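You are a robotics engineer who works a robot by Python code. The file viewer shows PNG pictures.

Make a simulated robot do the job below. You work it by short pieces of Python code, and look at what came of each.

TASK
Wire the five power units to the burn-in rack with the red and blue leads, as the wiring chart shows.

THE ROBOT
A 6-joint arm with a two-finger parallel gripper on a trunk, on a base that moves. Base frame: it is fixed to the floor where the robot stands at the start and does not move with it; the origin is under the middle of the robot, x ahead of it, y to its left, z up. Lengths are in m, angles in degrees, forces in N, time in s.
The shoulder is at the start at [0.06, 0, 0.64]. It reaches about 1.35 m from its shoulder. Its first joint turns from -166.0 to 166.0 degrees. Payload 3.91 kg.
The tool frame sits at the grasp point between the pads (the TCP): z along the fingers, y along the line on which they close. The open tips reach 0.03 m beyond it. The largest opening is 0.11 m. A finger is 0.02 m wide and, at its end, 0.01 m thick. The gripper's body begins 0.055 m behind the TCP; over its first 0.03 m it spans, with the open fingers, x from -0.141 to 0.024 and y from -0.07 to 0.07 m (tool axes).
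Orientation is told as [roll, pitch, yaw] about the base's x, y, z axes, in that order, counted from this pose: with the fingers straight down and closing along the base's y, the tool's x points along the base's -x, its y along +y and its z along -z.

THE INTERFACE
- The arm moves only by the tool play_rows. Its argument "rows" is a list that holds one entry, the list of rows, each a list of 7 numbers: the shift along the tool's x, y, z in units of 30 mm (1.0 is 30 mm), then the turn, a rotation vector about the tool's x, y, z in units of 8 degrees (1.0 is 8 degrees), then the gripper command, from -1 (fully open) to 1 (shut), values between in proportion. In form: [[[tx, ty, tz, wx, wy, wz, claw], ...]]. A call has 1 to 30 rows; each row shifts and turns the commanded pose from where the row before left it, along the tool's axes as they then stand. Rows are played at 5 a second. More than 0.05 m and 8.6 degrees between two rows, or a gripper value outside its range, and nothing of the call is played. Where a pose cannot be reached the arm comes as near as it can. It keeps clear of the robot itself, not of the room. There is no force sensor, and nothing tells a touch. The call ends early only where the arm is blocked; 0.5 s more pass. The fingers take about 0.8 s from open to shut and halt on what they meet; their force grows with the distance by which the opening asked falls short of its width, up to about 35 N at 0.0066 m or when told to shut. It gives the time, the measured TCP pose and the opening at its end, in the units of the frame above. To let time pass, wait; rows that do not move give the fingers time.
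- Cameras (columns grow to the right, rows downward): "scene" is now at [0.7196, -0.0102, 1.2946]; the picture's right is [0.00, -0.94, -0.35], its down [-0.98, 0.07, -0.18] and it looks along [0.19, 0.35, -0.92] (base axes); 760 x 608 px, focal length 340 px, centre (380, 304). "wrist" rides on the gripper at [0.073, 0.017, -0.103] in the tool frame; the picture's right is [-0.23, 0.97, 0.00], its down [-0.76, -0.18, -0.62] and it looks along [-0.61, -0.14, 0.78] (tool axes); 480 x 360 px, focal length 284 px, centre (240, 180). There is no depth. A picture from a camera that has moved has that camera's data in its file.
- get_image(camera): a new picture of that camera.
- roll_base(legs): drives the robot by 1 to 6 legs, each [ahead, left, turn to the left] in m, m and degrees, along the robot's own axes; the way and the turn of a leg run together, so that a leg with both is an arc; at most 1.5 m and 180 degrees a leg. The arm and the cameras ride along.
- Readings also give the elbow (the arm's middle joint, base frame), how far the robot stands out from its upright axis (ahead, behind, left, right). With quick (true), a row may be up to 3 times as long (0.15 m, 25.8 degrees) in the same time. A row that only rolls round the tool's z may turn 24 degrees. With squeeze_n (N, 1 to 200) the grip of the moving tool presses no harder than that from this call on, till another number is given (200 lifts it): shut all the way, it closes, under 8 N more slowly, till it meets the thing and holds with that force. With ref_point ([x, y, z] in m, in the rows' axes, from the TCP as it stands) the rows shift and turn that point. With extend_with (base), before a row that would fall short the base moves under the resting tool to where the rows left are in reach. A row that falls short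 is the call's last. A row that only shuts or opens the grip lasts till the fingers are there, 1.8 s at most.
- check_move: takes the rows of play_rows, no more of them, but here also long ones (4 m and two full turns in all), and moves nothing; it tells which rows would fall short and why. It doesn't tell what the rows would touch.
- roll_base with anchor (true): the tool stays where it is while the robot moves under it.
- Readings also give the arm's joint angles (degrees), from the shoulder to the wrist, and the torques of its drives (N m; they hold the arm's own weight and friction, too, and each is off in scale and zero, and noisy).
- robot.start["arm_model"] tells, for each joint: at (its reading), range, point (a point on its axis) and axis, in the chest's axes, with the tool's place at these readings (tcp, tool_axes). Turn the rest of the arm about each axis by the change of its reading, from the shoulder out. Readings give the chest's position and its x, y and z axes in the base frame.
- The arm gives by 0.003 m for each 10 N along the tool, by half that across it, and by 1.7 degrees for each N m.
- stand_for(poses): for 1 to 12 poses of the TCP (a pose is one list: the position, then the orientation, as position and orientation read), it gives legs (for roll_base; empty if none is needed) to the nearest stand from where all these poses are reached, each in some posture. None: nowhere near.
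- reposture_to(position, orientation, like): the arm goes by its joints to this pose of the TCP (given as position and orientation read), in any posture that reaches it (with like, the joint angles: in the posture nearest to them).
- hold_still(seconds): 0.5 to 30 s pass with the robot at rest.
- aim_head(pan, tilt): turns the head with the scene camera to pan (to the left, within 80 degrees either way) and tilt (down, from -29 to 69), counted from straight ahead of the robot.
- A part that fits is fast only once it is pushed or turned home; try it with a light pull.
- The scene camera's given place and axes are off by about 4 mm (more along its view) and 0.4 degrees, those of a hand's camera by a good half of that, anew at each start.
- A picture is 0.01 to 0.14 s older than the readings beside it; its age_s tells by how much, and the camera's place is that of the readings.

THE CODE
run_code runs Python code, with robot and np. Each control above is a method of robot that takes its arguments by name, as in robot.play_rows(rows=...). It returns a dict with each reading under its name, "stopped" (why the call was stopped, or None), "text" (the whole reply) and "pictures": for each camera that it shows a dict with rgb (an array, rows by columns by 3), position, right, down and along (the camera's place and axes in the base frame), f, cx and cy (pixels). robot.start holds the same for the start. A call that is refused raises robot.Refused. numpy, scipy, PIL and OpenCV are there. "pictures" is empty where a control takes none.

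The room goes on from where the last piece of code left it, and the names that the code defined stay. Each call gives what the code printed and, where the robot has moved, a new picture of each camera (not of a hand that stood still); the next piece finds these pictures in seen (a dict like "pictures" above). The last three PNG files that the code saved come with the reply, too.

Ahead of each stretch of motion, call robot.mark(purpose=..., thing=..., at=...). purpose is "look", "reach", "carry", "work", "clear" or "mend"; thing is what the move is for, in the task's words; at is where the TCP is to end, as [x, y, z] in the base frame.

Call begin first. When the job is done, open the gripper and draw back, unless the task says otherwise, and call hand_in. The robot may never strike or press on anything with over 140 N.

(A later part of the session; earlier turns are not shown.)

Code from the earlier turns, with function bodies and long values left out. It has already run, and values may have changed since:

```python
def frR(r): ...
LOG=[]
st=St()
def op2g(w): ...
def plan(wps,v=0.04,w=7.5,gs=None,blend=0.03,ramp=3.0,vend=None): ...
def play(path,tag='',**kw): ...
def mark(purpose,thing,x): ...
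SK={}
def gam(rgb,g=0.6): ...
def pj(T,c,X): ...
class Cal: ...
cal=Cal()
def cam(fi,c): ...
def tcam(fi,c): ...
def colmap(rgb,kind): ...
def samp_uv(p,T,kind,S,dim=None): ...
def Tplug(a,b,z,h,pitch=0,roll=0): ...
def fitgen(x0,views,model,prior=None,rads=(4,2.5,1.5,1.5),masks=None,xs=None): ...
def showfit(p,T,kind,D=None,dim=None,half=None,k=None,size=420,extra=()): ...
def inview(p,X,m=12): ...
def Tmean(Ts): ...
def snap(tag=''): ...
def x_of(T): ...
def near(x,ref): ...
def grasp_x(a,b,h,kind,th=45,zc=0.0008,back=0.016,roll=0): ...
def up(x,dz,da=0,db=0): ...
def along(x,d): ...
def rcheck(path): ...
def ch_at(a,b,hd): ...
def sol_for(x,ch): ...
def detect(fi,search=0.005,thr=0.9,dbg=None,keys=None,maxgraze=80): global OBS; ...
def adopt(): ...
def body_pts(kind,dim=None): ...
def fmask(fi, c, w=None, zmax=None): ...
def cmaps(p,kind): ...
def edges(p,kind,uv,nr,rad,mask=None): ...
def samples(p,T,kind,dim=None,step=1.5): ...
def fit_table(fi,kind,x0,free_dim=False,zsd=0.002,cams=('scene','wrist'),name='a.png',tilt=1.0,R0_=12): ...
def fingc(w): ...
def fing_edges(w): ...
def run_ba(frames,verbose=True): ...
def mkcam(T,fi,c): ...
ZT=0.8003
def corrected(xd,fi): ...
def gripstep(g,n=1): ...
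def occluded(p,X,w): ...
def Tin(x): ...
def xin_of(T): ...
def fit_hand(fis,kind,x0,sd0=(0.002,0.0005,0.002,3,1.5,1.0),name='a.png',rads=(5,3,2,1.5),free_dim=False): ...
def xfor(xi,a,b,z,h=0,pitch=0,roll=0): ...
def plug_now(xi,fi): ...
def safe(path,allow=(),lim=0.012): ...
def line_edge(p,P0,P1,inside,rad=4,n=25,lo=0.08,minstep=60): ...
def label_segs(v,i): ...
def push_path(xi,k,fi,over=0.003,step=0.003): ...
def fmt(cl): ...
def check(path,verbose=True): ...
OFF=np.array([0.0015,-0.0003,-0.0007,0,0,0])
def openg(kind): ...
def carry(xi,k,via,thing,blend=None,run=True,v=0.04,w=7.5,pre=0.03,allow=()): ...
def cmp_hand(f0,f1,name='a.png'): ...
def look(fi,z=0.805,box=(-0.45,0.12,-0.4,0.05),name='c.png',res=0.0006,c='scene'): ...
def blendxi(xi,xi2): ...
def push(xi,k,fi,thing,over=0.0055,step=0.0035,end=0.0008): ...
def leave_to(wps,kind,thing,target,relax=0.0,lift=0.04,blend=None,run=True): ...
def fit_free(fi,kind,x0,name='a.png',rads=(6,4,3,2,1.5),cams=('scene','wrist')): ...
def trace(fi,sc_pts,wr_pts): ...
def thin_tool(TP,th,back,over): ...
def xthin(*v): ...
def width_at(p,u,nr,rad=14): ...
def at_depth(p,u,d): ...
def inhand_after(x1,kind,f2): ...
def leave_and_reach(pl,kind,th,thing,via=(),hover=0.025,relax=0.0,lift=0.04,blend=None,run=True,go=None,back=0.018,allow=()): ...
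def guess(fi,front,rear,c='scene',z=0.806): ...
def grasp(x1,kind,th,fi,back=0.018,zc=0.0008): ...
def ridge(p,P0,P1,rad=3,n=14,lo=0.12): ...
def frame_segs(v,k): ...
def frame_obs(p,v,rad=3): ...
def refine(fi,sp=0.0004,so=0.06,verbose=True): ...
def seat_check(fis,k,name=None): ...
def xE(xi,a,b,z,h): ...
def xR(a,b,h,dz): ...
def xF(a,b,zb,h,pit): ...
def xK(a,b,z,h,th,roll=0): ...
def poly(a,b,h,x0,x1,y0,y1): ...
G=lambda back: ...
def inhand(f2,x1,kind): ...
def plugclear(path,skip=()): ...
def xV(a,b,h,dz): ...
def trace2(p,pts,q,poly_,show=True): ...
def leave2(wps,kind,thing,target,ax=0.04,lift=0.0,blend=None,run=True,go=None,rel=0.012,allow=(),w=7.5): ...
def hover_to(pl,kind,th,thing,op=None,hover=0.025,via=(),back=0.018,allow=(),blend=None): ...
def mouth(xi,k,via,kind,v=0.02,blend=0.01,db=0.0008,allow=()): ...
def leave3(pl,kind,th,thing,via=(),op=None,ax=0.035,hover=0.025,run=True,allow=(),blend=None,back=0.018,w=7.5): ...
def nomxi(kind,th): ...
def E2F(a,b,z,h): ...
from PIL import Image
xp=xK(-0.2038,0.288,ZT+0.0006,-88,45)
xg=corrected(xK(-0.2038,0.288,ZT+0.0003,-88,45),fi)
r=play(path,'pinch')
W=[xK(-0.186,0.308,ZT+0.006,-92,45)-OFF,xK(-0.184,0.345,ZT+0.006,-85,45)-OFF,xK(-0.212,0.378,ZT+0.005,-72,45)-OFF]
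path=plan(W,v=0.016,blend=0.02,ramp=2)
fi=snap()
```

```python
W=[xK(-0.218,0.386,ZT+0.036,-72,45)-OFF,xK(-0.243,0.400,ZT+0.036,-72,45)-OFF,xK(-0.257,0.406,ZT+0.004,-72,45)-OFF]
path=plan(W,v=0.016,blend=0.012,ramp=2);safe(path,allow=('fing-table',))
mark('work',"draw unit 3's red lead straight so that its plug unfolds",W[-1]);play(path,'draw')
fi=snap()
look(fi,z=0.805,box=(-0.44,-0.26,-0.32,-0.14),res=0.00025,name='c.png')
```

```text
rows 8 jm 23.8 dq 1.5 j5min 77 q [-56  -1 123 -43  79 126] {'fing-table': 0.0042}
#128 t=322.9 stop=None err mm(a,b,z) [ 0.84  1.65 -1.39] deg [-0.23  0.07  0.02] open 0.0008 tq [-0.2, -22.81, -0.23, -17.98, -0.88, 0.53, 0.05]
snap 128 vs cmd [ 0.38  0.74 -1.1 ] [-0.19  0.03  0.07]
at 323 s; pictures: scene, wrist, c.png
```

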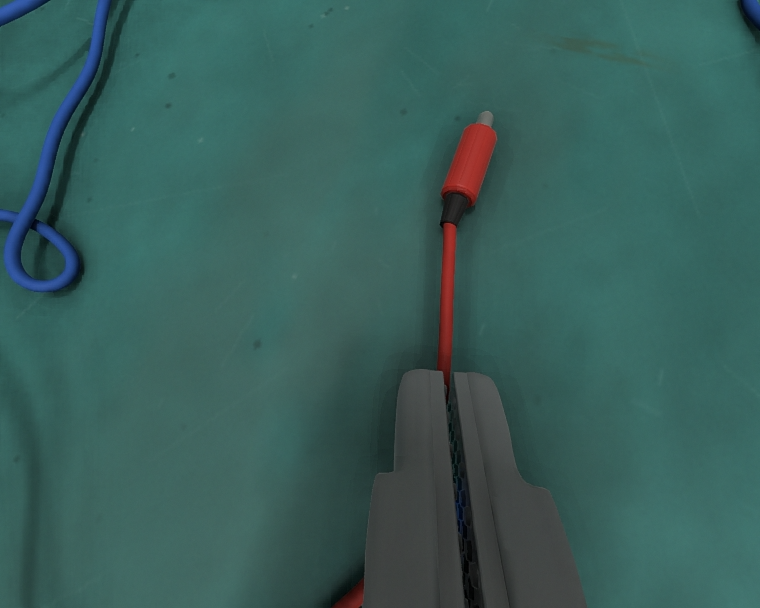

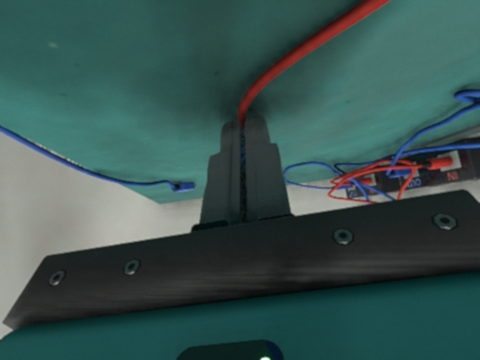

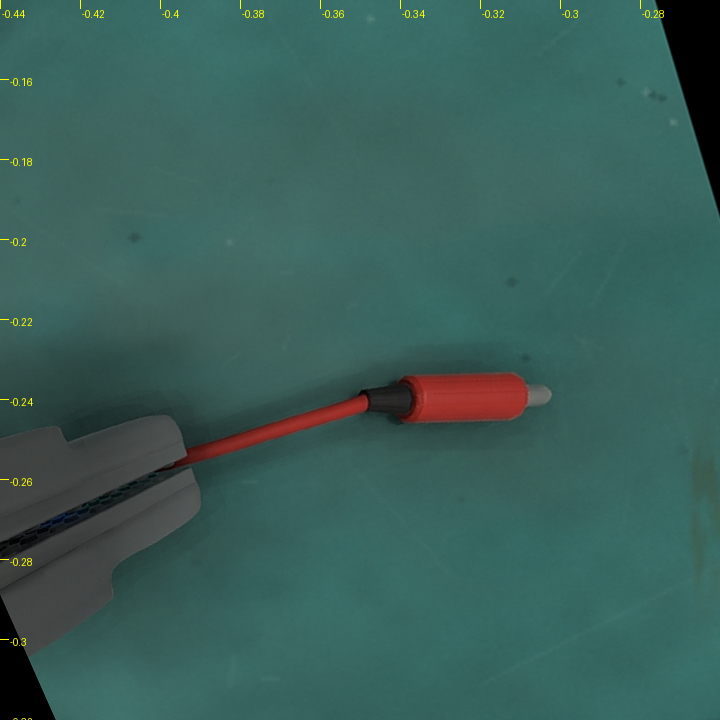

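```python
pl=np.array([-0.2392,0.3125,-88.])
xg=grasp_x(*pl,'r',40,back=0.018)-OFF;xp=up(xg,0.025)
g1=openg('r')
mark('reach',"the free plug of unit 3's red lead",xg)
play(np.array([np.r_[st.x,g1]]),'open')
w1=st.x+np.r_[0.002,-0.012,0.028,0,0,0]
path=plan([w1,xp],blend=0.02,v=0.03);safe(path,allow=('fing-table',));play(path,'pre');fi=snap()
look(fi,z=0.805,box=(-0.44,-0.26,-0.32,-0.14),res=0.00025,name='c.png')
```

```text
#129 t=323.4 stop=None err mm(a,b,z) [ 1.93 -0.09 -0.79] deg [-0.18  0.24 -0.12] open 0.0278 tq [-0.27, -22.7, -0.49, -18.37, -1.0, 0.58, 0.08]
rows 7 jm 24.0 dq 3.7 j5min 80 q [-45  -1 120 -36  82 126] {'fing-table': 0.0078}
#130 t=325.3 stop=None err mm(a,b,z) [ 0.82 -0.86  0.07] deg [ 0.   -0.08  0.23] open 0.0278 tq [0.01, -21.79, -0.18, -18.63, -0.9, 0.57, -0.02]
snap 130 vs cmd [ 0.54 -1.02 -0.36] [-0.01 -0.05  0.07]
at 325 s; pictures: scene, wrist, c.png
```

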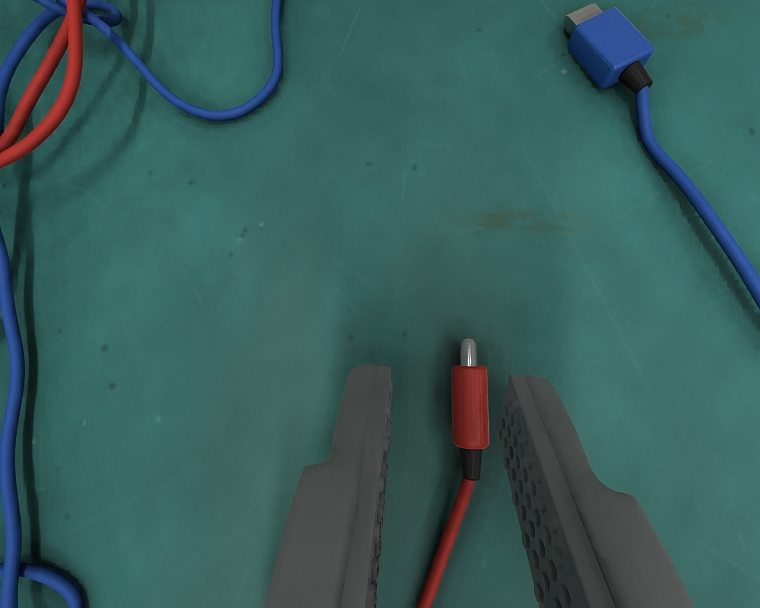

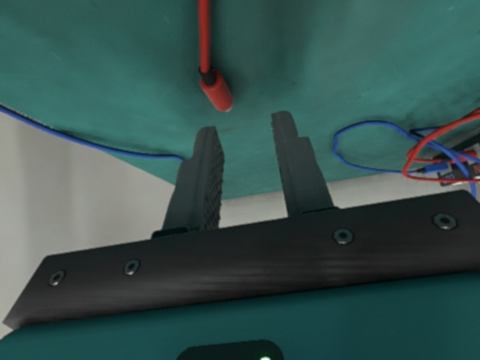

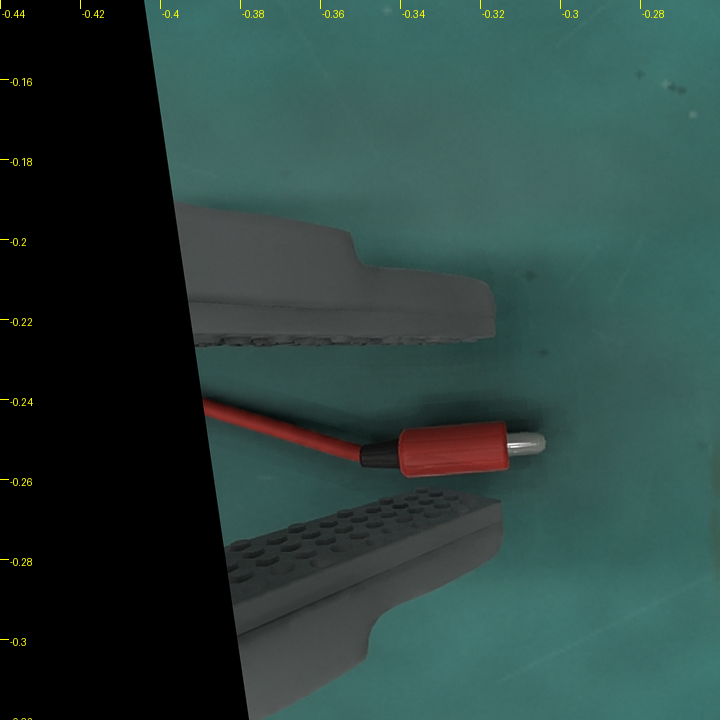

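```python
x1=fit_table(fi,'r',guess(fi,(469,367),(471,448),z=0.808),R0_=8)
xi=grasp(x1,'r',40,fi)
path=carry(xi,'S3',[(-0.245,0.305,0.87,-80),(-0.18,0.275,1.04,-45),(-0.04,0.35,1.0,-8)],'x',run=False);print(plugclear(path))
```

```text
plug a,b,z [-0.251   0.3134  0.8061] h,pitch,roll [-85.4   0.3   0. ] dim  sd [0.03 0.04 0.1 ] [0.15 0.51 0.01] e 0.12 [152, 63]
rows 6 jm 23.7 dq 1.5 j5min 79 q [-46  -2 123 -37  79 127] {'fing-table': 0.0006}
#131 t=326.9 stop=None err mm(a,b,z) [ 2.01 -1.17 -0.53] deg [-0.12  0.1   0.22] open 0.0103 tq [0.17, -21.56, -0.34, -18.69, -0.87, 0.59, 0.06]
snap 131 vs cmd [ 1.1  -0.42 -0.97] [-0.14  0.11  0.08]
in hand mm [-8.35  0.03 37.02] tilt,yaw,roll [40.1 -0.3 -0. ] sd [0.07 0.04 0.08] [0.05 0.12 0.01] e 0.18 [126, 41] 
expected [-8.3  0.  37.4]
rows 20 jm 24.0 dq 9.0 j5min 35 q [-35   6 100 -18  36  27] {'head-rack': 0.0219, 'head-foot': 0.0236, 'fing-table': 0.0062, 'fing-rack': 0.0179}
{}
at 327 s; pictures: scene, wrist, a.png, b.png
```

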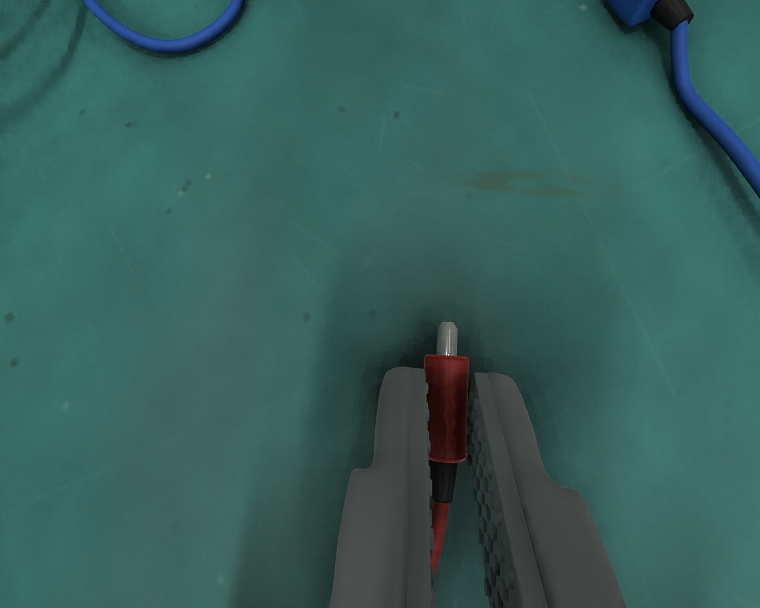

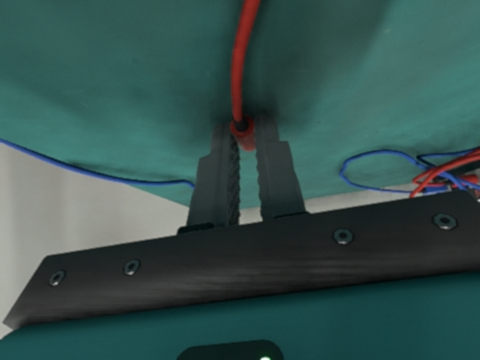

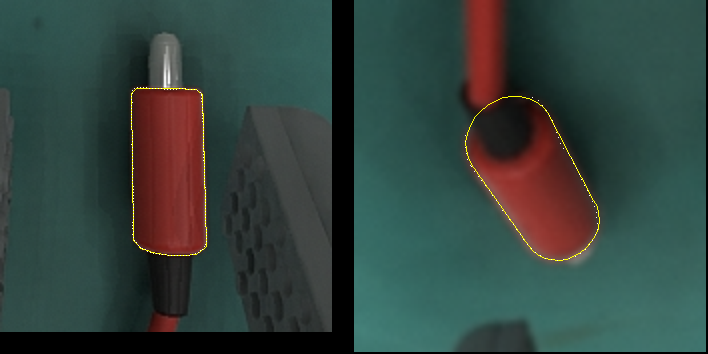

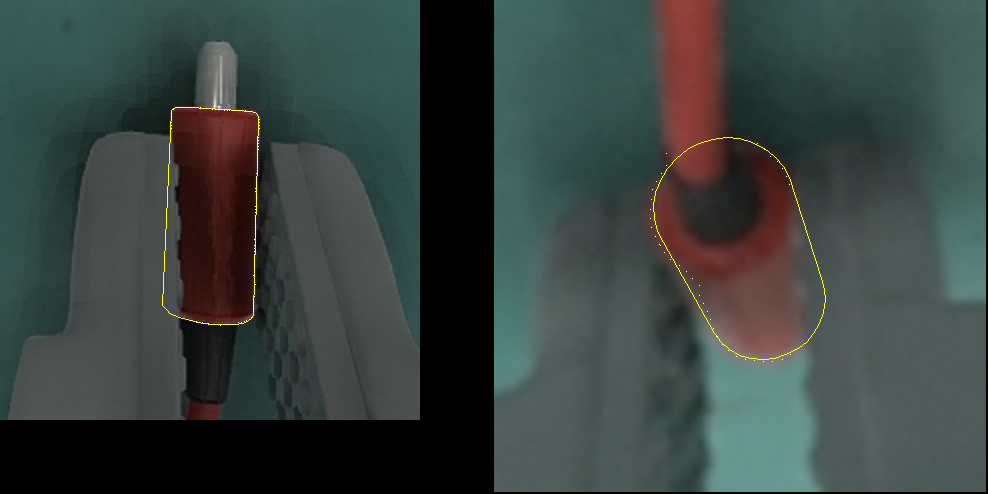

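```python
fi=carry(xi,'S3',[(-0.245,0.305,0.87,-80),(-0.18,0.275,1.04,-45),(-0.04,0.35,1.0,-8)],"unit 3's red lead to supply socket S3")
xi2=fit_hand(fi,'r',xi,sd0=(0.002,0.0005,0.002,2,1.5,0.2))
print('plug vs socket',np.round((plug_now(xi2,fi)[:3]-SK['S3'])*1e3,2),np.round(plug_now(xi2,fi)[3:],1))
```

```text
rows 20 jm 24.0 dq 9.0 j5min 35 q [-35   6 100 -18  36  27] {'head-rack': 0.0219, 'head-foot': 0.0236, 'fing-table': 0.0062, 'fing-rack': 0.0179}
#132 t=331.3 stop=None err mm(a,b,z) [-0.02  0.51 -0.14] deg [-0.15 -0.3  -0.19] open 0.0103 tq [-0.6, -33.13, 0.1, -21.09, -0.38, -1.04, 0.11]
snap 132 vs cmd [0.65 0.1  0.18] [-0.13 -0.35 -0.23]
refine ['w12V'] labels 5 frames 13 shift [ 0.11  0.55 -0.15] sd [0.1  0.1  0.08] px 0.12 0.21 vs cmd [0.76 0.65 0.03]
plug vs socket [-14.09   0.72   0.93] [-0.3  0.4 -0.2] j1dir 1.0
in hand mm [-8.45  0.15 36.73] tilt,yaw,roll [39.2 -0.1 -0. ] sd [0.11 0.05 0.1 ] [0.5  0.17 0.01] e 0.23 [122, 36] 
plug vs socket [-14.21   0.84   1.21] [-0.1  1.3 -0.2]
at 331 s; pictures: scene, wrist, a.png
```

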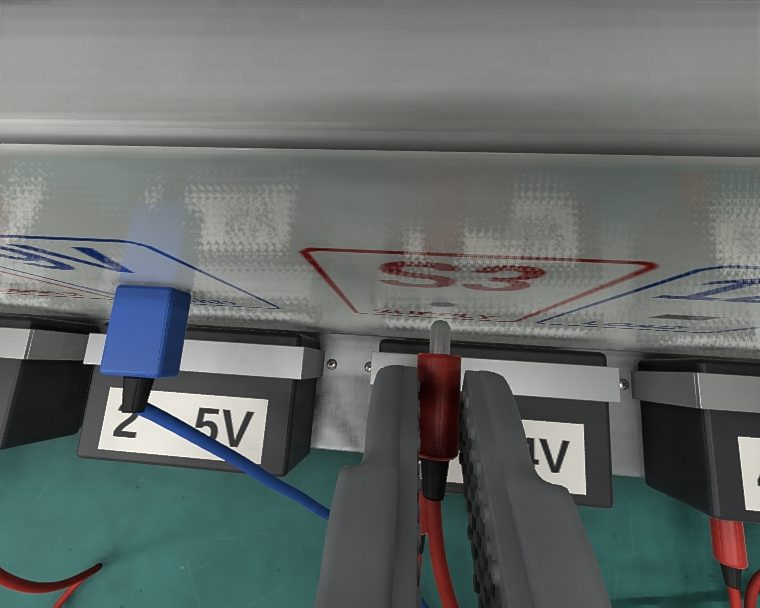

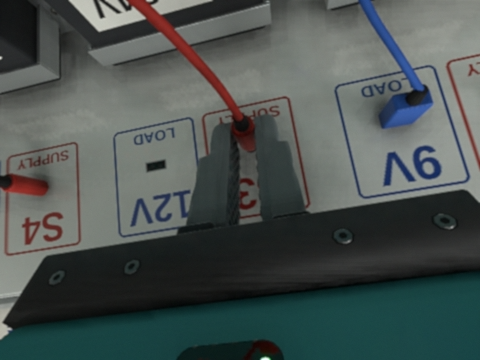

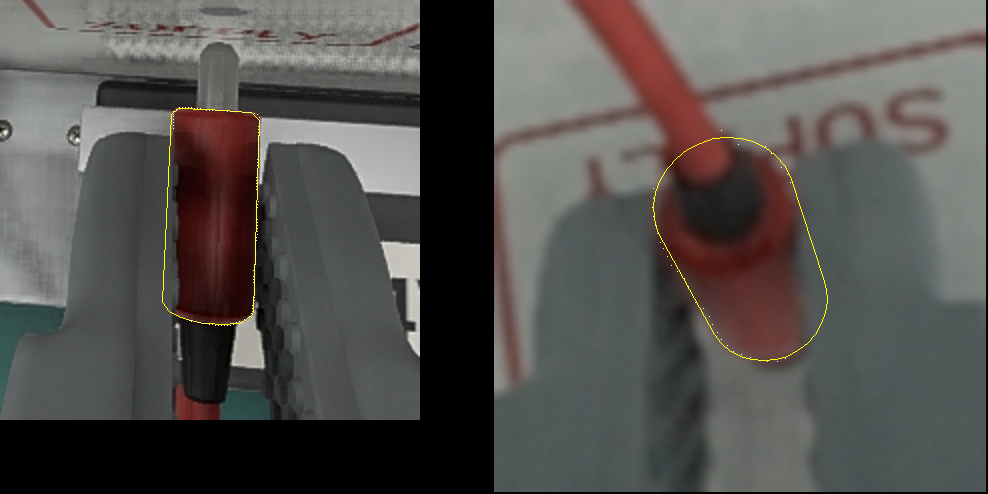

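```python
xb=blendxi(xi,xi2);f=push(xb,'S3',fi,"unit 3's red plug into S3",end=0.0003);cmp_hand(fi,f)
```

```text
rows 10 jm 47.0 dq 2.1 j5min 36 q [-34   8  98 -16  36  25] {'head-rack': 0.0174, 'head-chart': 0.0159, 'head-foot': 0.0141, 'fing-rack': -0.0015}
#133 t=333.7 stop=None err mm(a,b,z) [0.76 0.07 0.33] deg [0.21 0.37 0.42] open 0.0103 tq [2.78, -33.22, -0.15, -22.27, -0.77, -1.01, -0.01]
snap 133 vs cmd [ 1.19 -0.16  0.2 ] [0.24 0.32 0.37]
refine ['w12V'] labels 5 frames 12 shift [ 0.08  0.49 -0.05] sd [0.11 0.1  0.08] px 0.11 0.13 vs cmd [1.27 0.33 0.15]
seat [ 0.08  0.1  -0.23] [ 0.5 -0.7  0.3]
at 334 s; pictures: scene, wrist, a.png
```

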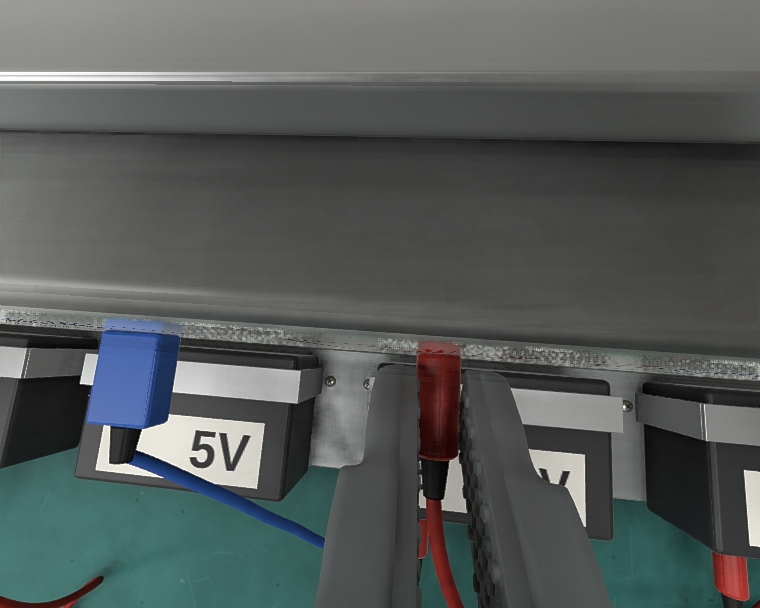

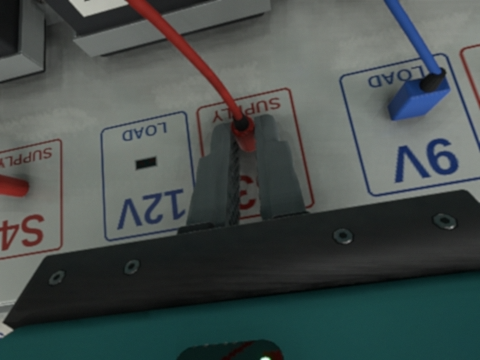

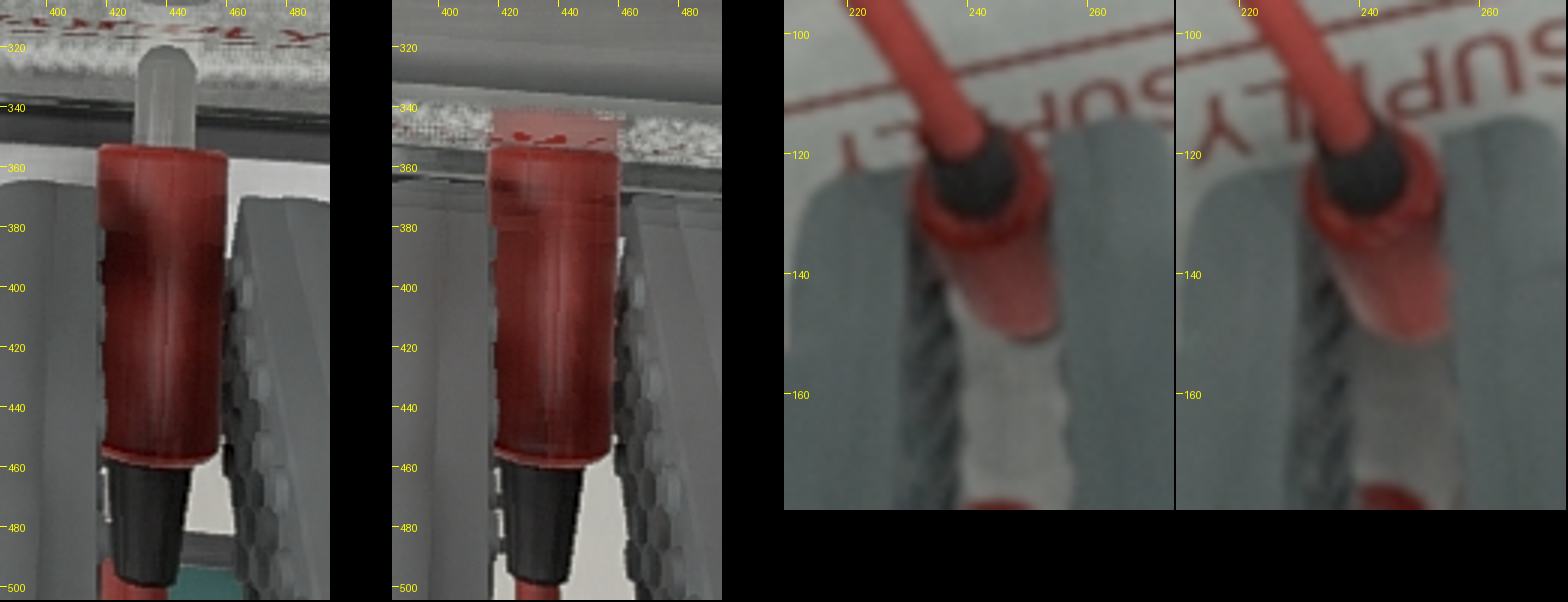

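```python
c_=[f_ for f_ in range(100,125) if 'pics' in LOG[f_] and LOG[f_]['pics'] and f_ in cal.T and inview(cam(f_,'scene'),frR([-0.28,0.67,0.806]),10)]
print(c_,[np.round(x_of(cal.T[f_]),2) for f_ in c_[-4:]])
look(c_[-1],box=(-0.95,-0.35,-0.42,0.08),res=0.0005,name='a.png')
look(c_[-2],box=(-0.95,-0.35,-0.42,0.08),res=0.0005,name='b.png')
print(np.array(robot.start['arm_model']['joints'] if 'joints' in robot.start['arm_model'] else 0))
```

```text
[103, 104, 105, 109, 116, 119] [array([  -0.27,    0.75,    0.83, -175.78,   36.84,    0.07]), array([ -0.19,   0.65,   0.99, -29.7 ,  39.32,   0.03]), array([-0.17,  0.69,  0.96, 45.01, 40.19, -0.14]), array([-0.23,  0.28,  1.3 , -1.01, 39.87,  0.11])]
0
at 334 s; pictures: a.png, b.png
```

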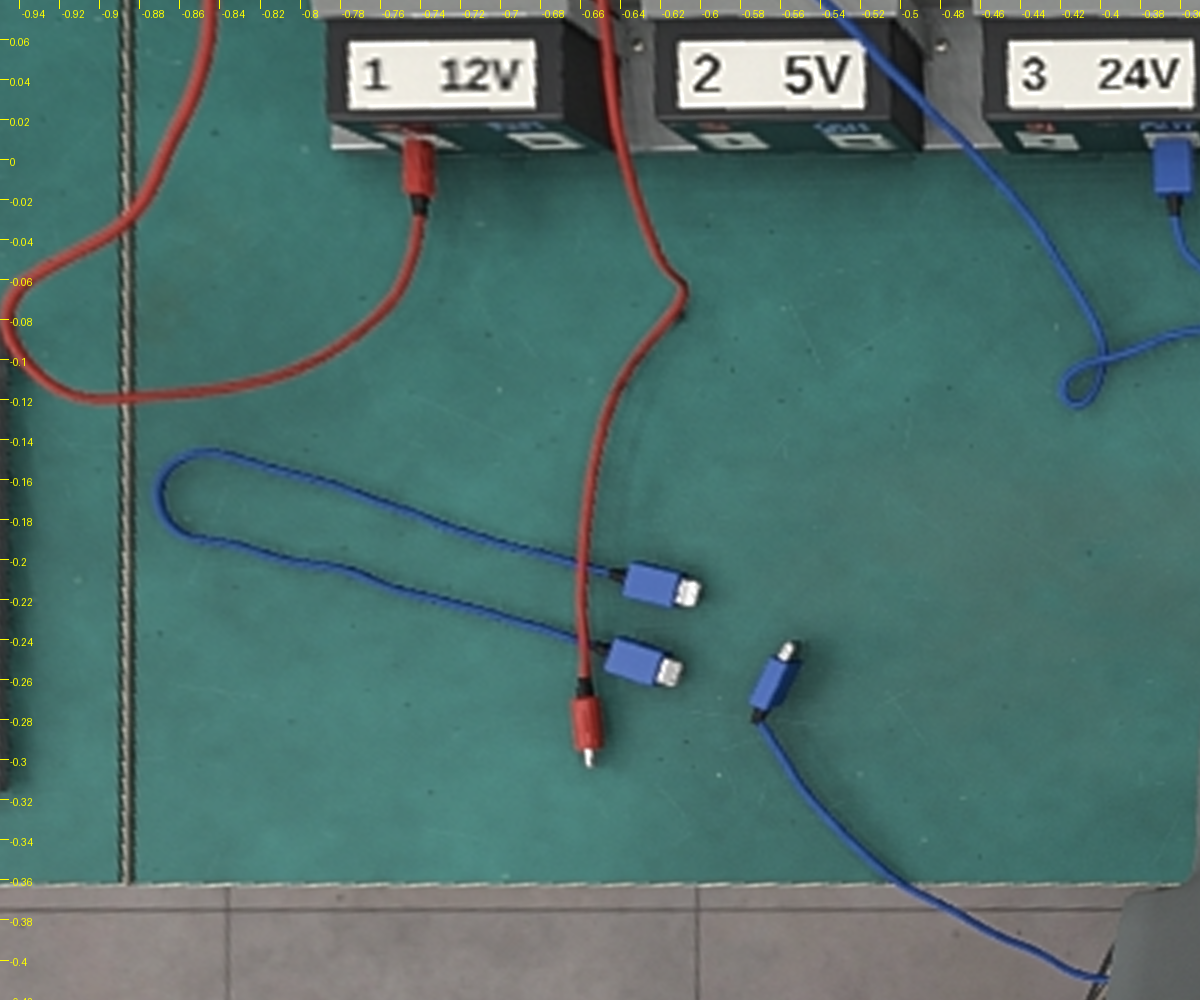

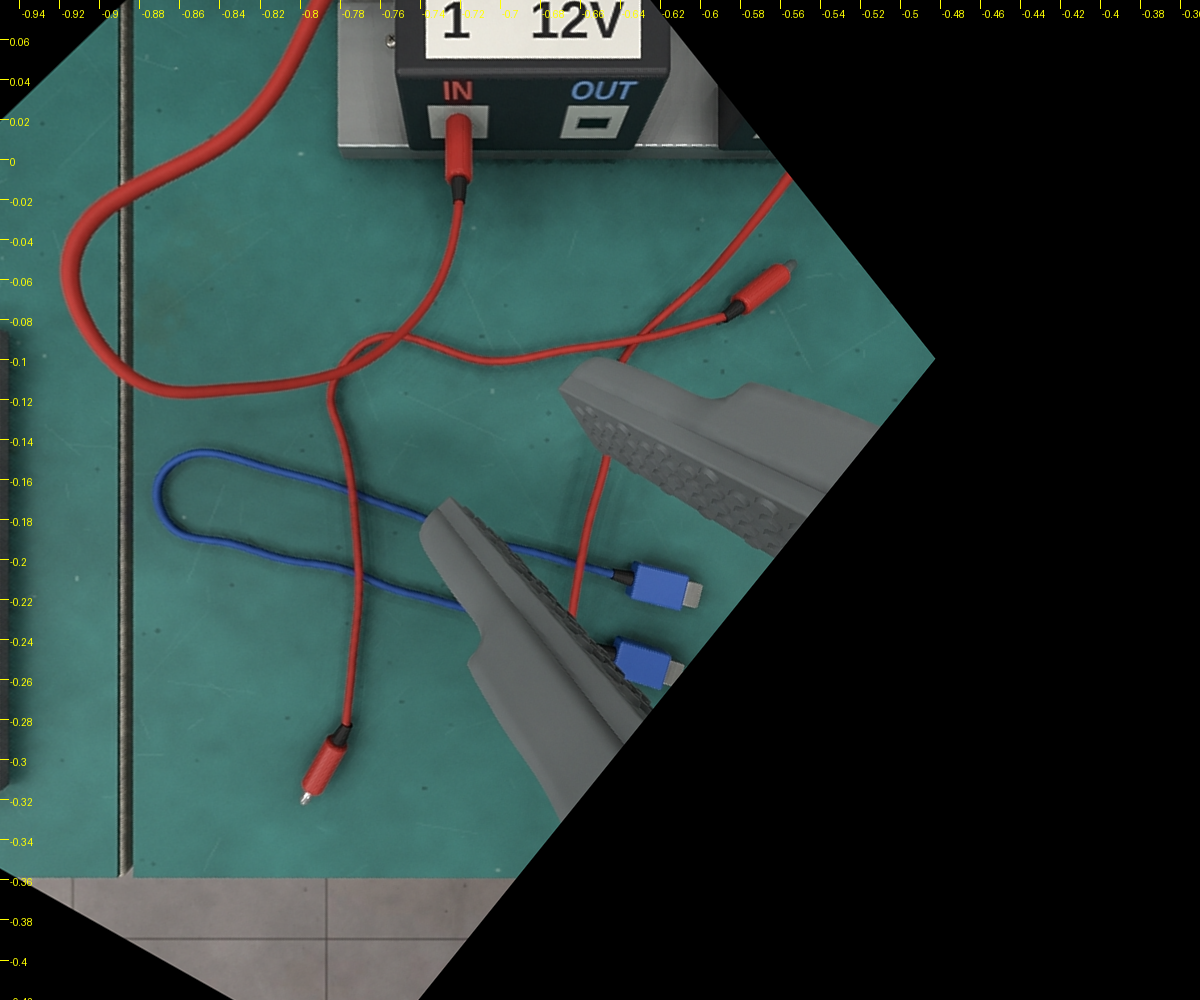

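```python
pl=np.array([-0.295,0.657,184.])
for th in(38,40,41,42):
  for h in (184,178,172):
    xg=near(grasp_x(pl[0],pl[1],h,'r',th,back=0.018),150)-OFF;xp=up(xg,0.025)
    try:
        print(th,h,end=' ')
        path=leave2([np.r_[-0.13,0.52,1.04,35,th,0],np.r_[-0.24,0.65,0.97,130,th,0],up(xp,0.03),xg],'r','x',xg,run=False,allow=('fing-table','cam-table'))
    except Exception as e: print(e)
for th in(38,39,40,41,42,43):
    xi_=nomxi('r',th);sk=SK['2IN'];print(th,plugclear(np.array([xfor(xi_,sk[0]+d,sk[1],sk[2]) for d in(-0.03,-0.0135,0,0.003)])))
```

```text
38 184 rows 30 jm 14.5 dq 9.5 j5min 37 q [ -55   17  100   19   97 -151] {'head-rack': 0.0238, 'head-foot': 0.0202, 'fing-table': 0.001, 'fing-rack': 0.0077}
{}
38 178 rows 29 jm 16.5 dq 9.6 j5min 37 q [ -54   16  101   22   95 -147] {'head-rack': 0.0239, 'head-foot': 0.0203, 'fing-table': 0.001, 'fing-rack': 0.0078}
{}
38 172 rows 28 jm 18.7 dq 9.6 j5min 37 q [ -53   15  102   25   93 -143] {'head-rack': 0.0239, 'head-foot': 0.0204, 'fing-table': 0.001, 'fing-rack': 0.0078}
{}
40 184 rows 30 jm 13.0 dq 9.8 j5min 37 q [ -55   17   99   20   98 -151] {'head-rack': 0.0238, 'head-foot': 0.0202, 'fing-table': 0.001, 'fing-rack': 0.0077}
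{}
40 178 rows 29 jm 15.1 dq 9.8 j5min 37 q [ -54   17  101   23   96 -147] {'head-rack': 0.0239, 'head-foot': 0.0203, 'fing-table': 0.001, 'fing-rack': 0.0078}
{}
40 172 rows 28 jm 17.4 dq 9.9 j5min 37 q [ -52   16  102   26   94 -144] {'head-rack': 0.0239, 'head-foot': 0.0204, 'fing-table': 0.001, 'fing-rack': 0.0078}
{}
41 184 rows 30 jm 12.3 dq 10.0 j5min 37 q [ -54   18   99   21   99 -151] {'head-rack': 0.0238, 'head-foot': 0.0202, 'fing-table': 0.001, 'fing-rack': 0.0077}
{}
41 178 rows 29 jm 14.4 dq 10.1 j5min 37 q [ -53   17  100   23   97 -148] {'head-rack': 0.0239, 'head-foot': 0.0203, 'fing-table': 0.001, 'fing-rack': 0.0078}
{}
41 172 rows 28 jm 16.7 dq 10.2 j5min 37 q [ -52   16  102   26   95 -144] {'head-rack': 0.0239, 'head-foot': 0.0204, 'fing-table': 0.001, 'fing-rack': 0.0078}
{}
42 184 rows 30 jm 11.5 dq 10.3 j5min 37 q [ -54   18   99   21  100 -152] {'head-rack': 0.0238, 'head-foot': 0.0202, 'fing-table': 0.001, 'fing-rack': 0.0077}
{}
42 178 rows 29 jm 13.7 dq 10.4 j5min 37 q [ -53   17  100   24   98 -148] {'head-rack': 0.0239, 'head-foot': 0.0203, 'fing-table': 0.001, 'fing-rack': 0.0078}
{}
42 172 rows 28 jm 16.0 dq 10.4 j5min 37 q [ -52   16  102   27   96 -144] {'head-rack': 0.0239, 'head-foot': 0.0204, 'fing-table': 0.001, 'fing-rack': 0.0078}
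{}
38 {'S2-head': 0.005, '9V-head': 0.0188}
39 {'S2-head': 0.0069, '9V-head': 0.0197}
40 {'S2-head': 0.0088, '9V-head': 0.0207}
41 {'S2-head': 0.0107, '9V-head': 0.022}
42 {'S2-head': 0.0126, '9V-head': 0.0233}
43 {'S2-head': 0.0145, '9V-head': 0.0248}
at 334 s; pictures: none, as the robot has not moved
```

```python
th=42
xg=near(grasp_x(pl[0],pl[1],184,'r',th,back=0.018),150)-OFF;xp=up(xg,0.025)
path=leave2([np.r_[-0.13,0.52,1.04,35,th,0],np.r_[-0.24,0.65,0.97,130,th,0],up(xp,0.03),xg],'r','x',xg,run=False,allow=('fing-table','cam-table'))
rcheck(path)
print(np.round(st.Q[::3]).astype(int))
```

```text
rows 30 jm 11.5 dq 10.3 j5min 37 q [ -54   18   99   21  100 -152] {'head-rack': 0.0238, 'head-foot': 0.0202, 'fing-table': 0.001, 'fing-rack': 0.0077}
{}
every row is in reach
[[ -34    7   99  -16   37   25]
 [ -37    1  102   -7   38   11]
 [ -40   -5  106   13   39  -19]
 [ -40   -6  107   31   46  -48]
 [ -40   -3  106   41   58  -72]
 [ -42    0  104   44   70  -89]
 [ -45    5  101   42   82 -104]
 [ -48    9   98   38   92 -119]
 [ -51   13   96   30  100 -135]
 [ -54   17   97   21  102 -150]]
at 334 s; pictures: scene, wrist
```

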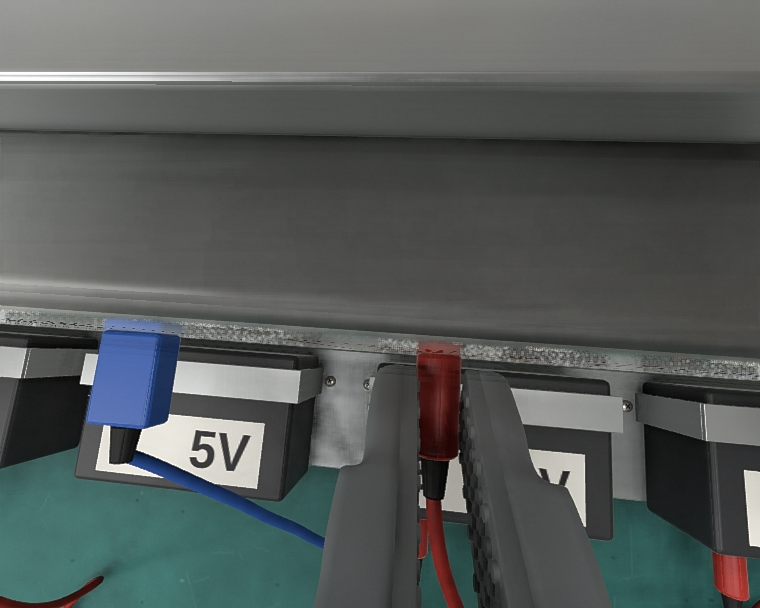

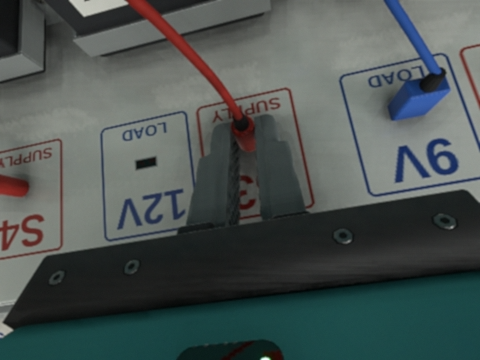

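```python
fi=leave2([np.r_[-0.13,0.52,1.04,35,th,0],np.r_[-0.24,0.65,0.97,130,th,0],up(xp,0.025),xp],'r',"the free plug of unit 2's red lead",xg,blend=[0.02,0.12,0.12,0.03],go=op2g(0.025))
x1=fit_table(fi,'r',pl)
look(fi,z=0.805,box=(-0.74,-0.56,-0.36,-0.2),res=0.00025,name='c.png')
```

```text
rows 29 jm 11.3 dq 10.5 j5min 37 q [ -54   17   97   21  102 -151] {'head-rack': 0.024, 'head-foot': 0.0204, 'fing-rack': 0.0079}
{}
#134 t=334.6 stop=None err mm(a,b,z) [2.25 0.09 1.53] deg [ 0.29 -0.13 -0.02] open 0.0226 tq [-0.31, -34.93, -0.42, -20.96, -0.39, -1.01, 0.12]
#135 t=341.0 stop=None err mm(a,b,z) [ 0.35 -0.81 -1.1 ] deg [-0.15  0.09 -0.1 ] open 0.0245 tq [0.2, -41.21, -0.38, -18.75, 0.32, 0.77, 0.17]
snap 135 vs cmd [ 0.85 -0.01 -0.77] [-0.19  0.06 -0.14]
plug a,b,z [-0.2943  0.6543  0.8059] h,pitch,roll [184.8   2.6  -0. ] dim  sd [0.05 0.03 0.1 ] [0.13 0.73 0.01] e 0.10 [149, 56]
at 341 s; pictures: scene, wrist, a.png, c.png
```

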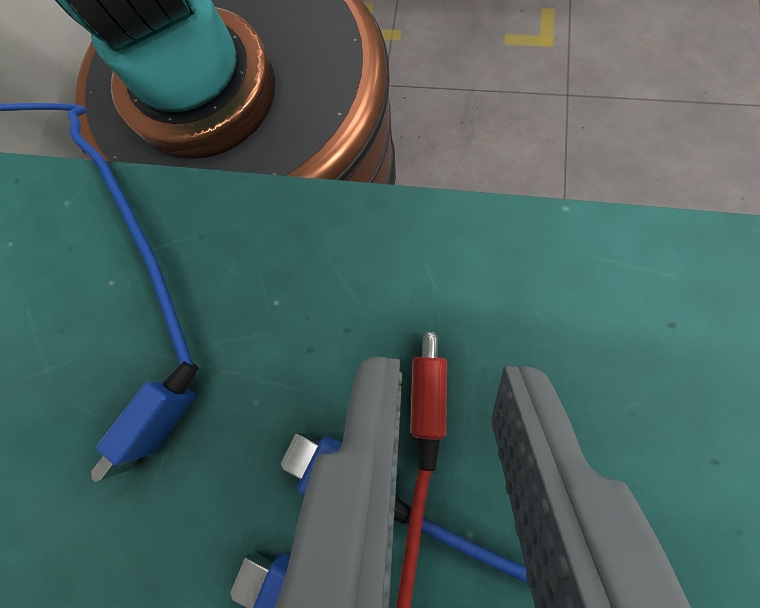

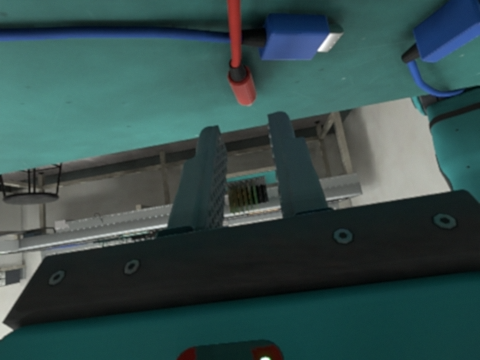

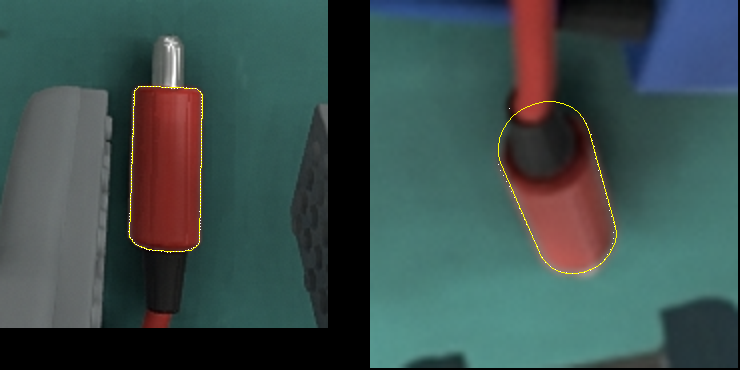

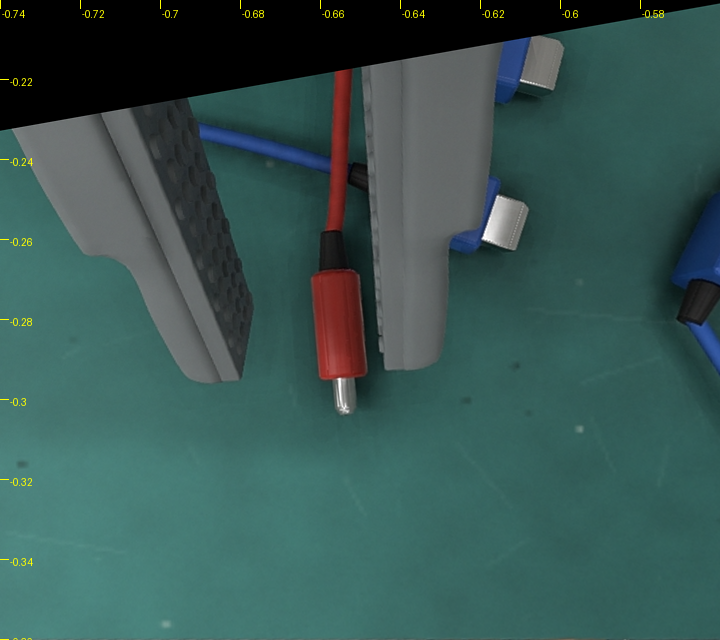

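```python
xi=grasp(x1,'r',42,fi)
# Rc strand in 3D from earlier frames, for planning
for f_ in range(117,125):
    if f_ in cal.T and LOG[f_].get('pics'): print(f_,np.round(x_of(cal.T[f_]),3),LOG[f_].get('tag'))
```

```text
rows 6 jm 13.3 dq 0.8 j5min 100 q [ -54   18   99   21  100 -153] {'fing-table': 0.0008}
#136 t=342.6 stop=None err mm(a,b,z) [ 0.92 -2.22  0.39] deg [ 0.05 -0.12 -0.15] open 0.0104 tq [-1.15, -40.33, -0.22, -18.23, 0.34, 0.67, 0.08]
snap 136 vs cmd [ 0.85 -1.57 -0.08] [ 0.08 -0.09 -0.19]
in hand mm [-6.42 -0.28 37.93] tilt,yaw,roll [41.8 -2.4 -0. ] sd [0.12 0.05 0.13] [0.06 0.15 0.01] e 0.38 [114, 38] 
expected [-6.7  0.  38.6]
117 [ -0.076   0.585   0.857 -51.618  39.915   0.085] pre
118 [ -0.075   0.584   0.83  -52.1    39.881  -0.135] grasp
119 [-0.228  0.284  1.3   -1.014 39.866  0.108] high
120 [-0.067  0.414  0.897 -0.986 39.837  0.061] hover
121 [-0.043  0.421  0.854 -0.979 39.82   0.056] mouth
122 [-0.028  0.42   0.854  0.324 39.722  0.159] push
124 [ -0.204   0.358   0.965 -45.058  40.28   -0.059] way
at 343 s; pictures: scene, wrist, b.png
```

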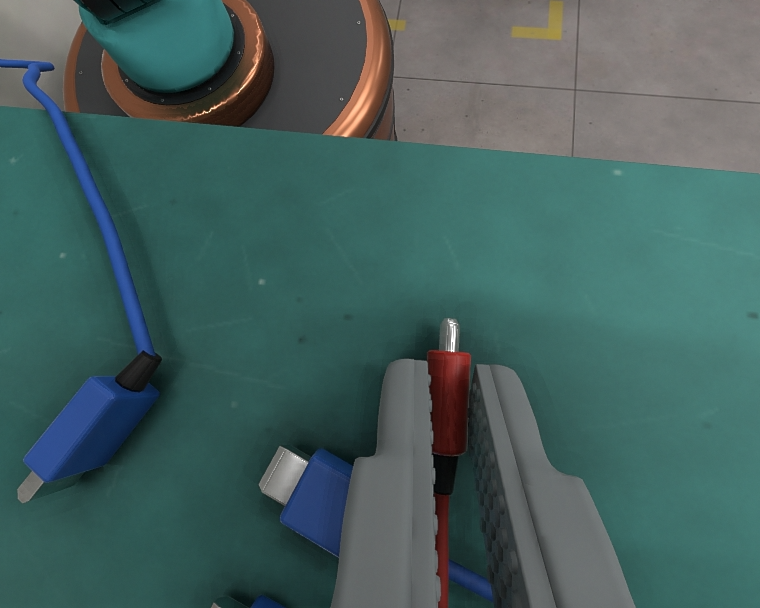

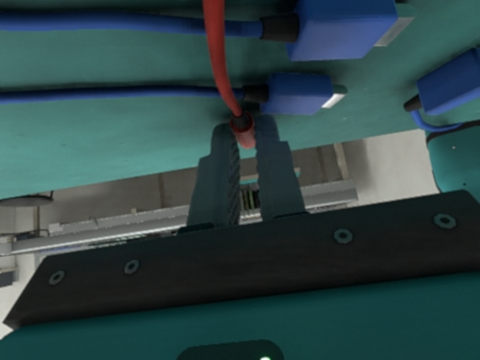

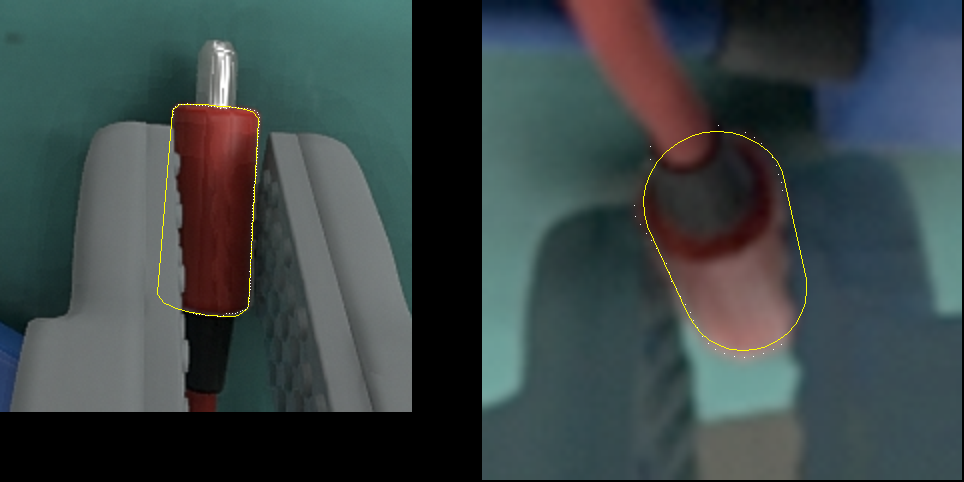

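```python
xi[4]=-1.0;xi[1]=0
W=[xE(xi,-0.255,0.66,0.89,178),xE(xi,-0.21,0.71,0.99,105),xE(xi,-0.13,0.67,1.0,30),xfor(xi,-0.045,0.575,0.94,0),xfor(xi,-0.04,0.571,0.878,0)]
path=plan(W,blend=[0.03,0.12,0.08,0.04],ramp=3.5);safe(path,allow=('fing-table',));print(plugclear(path))
mark('carry',"unit 2's red lead to its IN socket",xfor(xi,*SK['2IN']));play(path,'hover');fi=snap()
Image.fromarray(gam(LOG[fi]['pics']['wrist']['rgb'],0.75)).resize((960,720),Image.LANCZOS).save('b.png')
```

```text
rows 31 jm 10.1 dq 12.7 j5min 35 q [-51   5 109 -37  35  56] {'fing-table': 0.0063}
{}
#137 t=349.1 stop=None err mm(a,b,z) [ 0.07 -0.22  0.86] deg [ 0.01 -0.3   0.07] open 0.0104 tq [0.27, -29.87, -0.35, -20.34, -0.54, -0.59, 0.06]
#138 t=349.6 stop=None err mm(a,b,z) [-0.05  0.45  2.2 ] deg [ 0.01 -0.3   0.17] open 0.0104 tq [-0.04, -30.23, -0.16, -20.45, -0.66, -0.71, 0.13]
snap 138 vs cmd [ 0.75 -0.29  1.96] [ 0.02 -0.26  0.05]
at 350 s; pictures: scene, wrist, b.png
```

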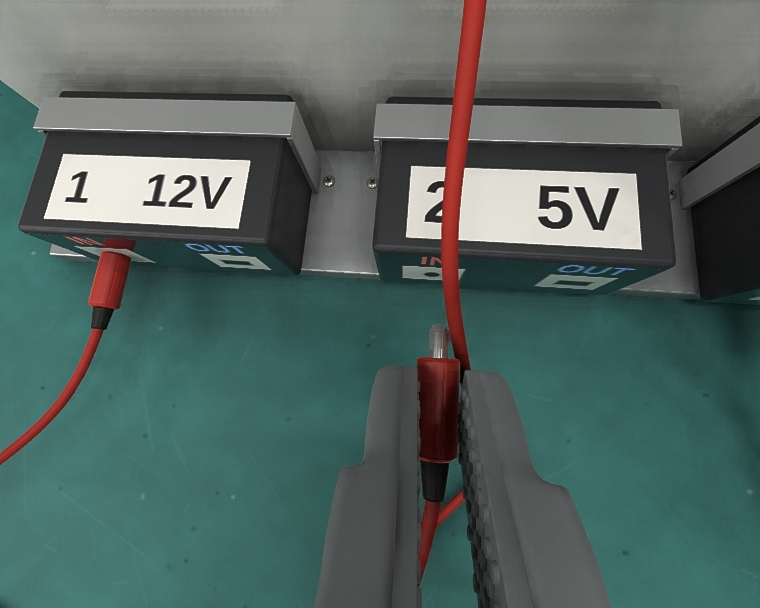

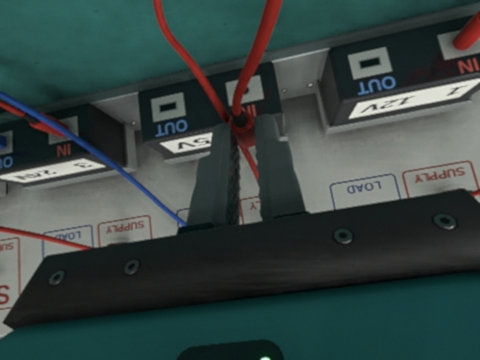

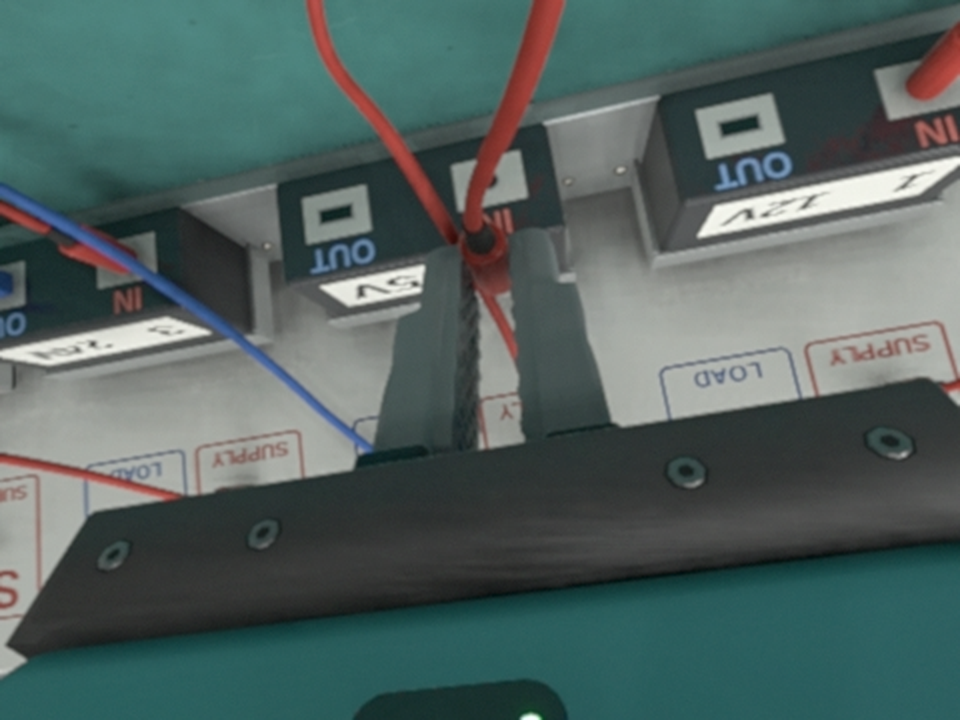

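```python
ps,pw=cam(fi,'scene'),cam(fi,'wrist')
poly=[(158,-2),(160,15),(170,35),(190,60),(210,90),(226,116),(241,146),(258,177),(275,208)]
T_=trace2(ps,[(475,3),(465,70),(457,150),(450,240),(452,300),(458,340),(464,365),(462,496),(440,521)],pw,poly)
print(np.round(plug_now(xi,fi),4))
poly2=[(236,112),(240,92),(255,58),(268,28),(274,0)]
T2=trace2(ps,[(431,505),(427,545),(422,575)],pw,poly2)
```

```text
(475, 3) [0.088 0.564 0.877] 0.2 []
(465, 70) [0.045 0.568 0.89 ] 0.0 []
(457, 150) [0.014 0.57  0.897] 0.4 []
(450, 240) [-0.012  0.571  0.899] 0.1 []
(452, 300) [-0.026  0.569  0.895] 0.3 []
(458, 340) [-0.034  0.566  0.885] 0.1 []
(464, 365) [-0.04   0.562  0.872] 0.1 []
(462, 496) [-0.077  0.561  0.87 ] 0.1 []
(440, 521) [-0.074  0.57   0.897] 0.2 []
[-0.0391  0.5707  0.8801  0.0516  0.2595  0.0176]
(431, 505) [-0.077  0.57   0.879] 0.0 []
(427, 545) [-0.085  0.571  0.882] 0.2 []
(422, 575) [-0.091  0.572  0.884] 0.3 []
at 350 s; pictures: none, as the robot has not moved
```

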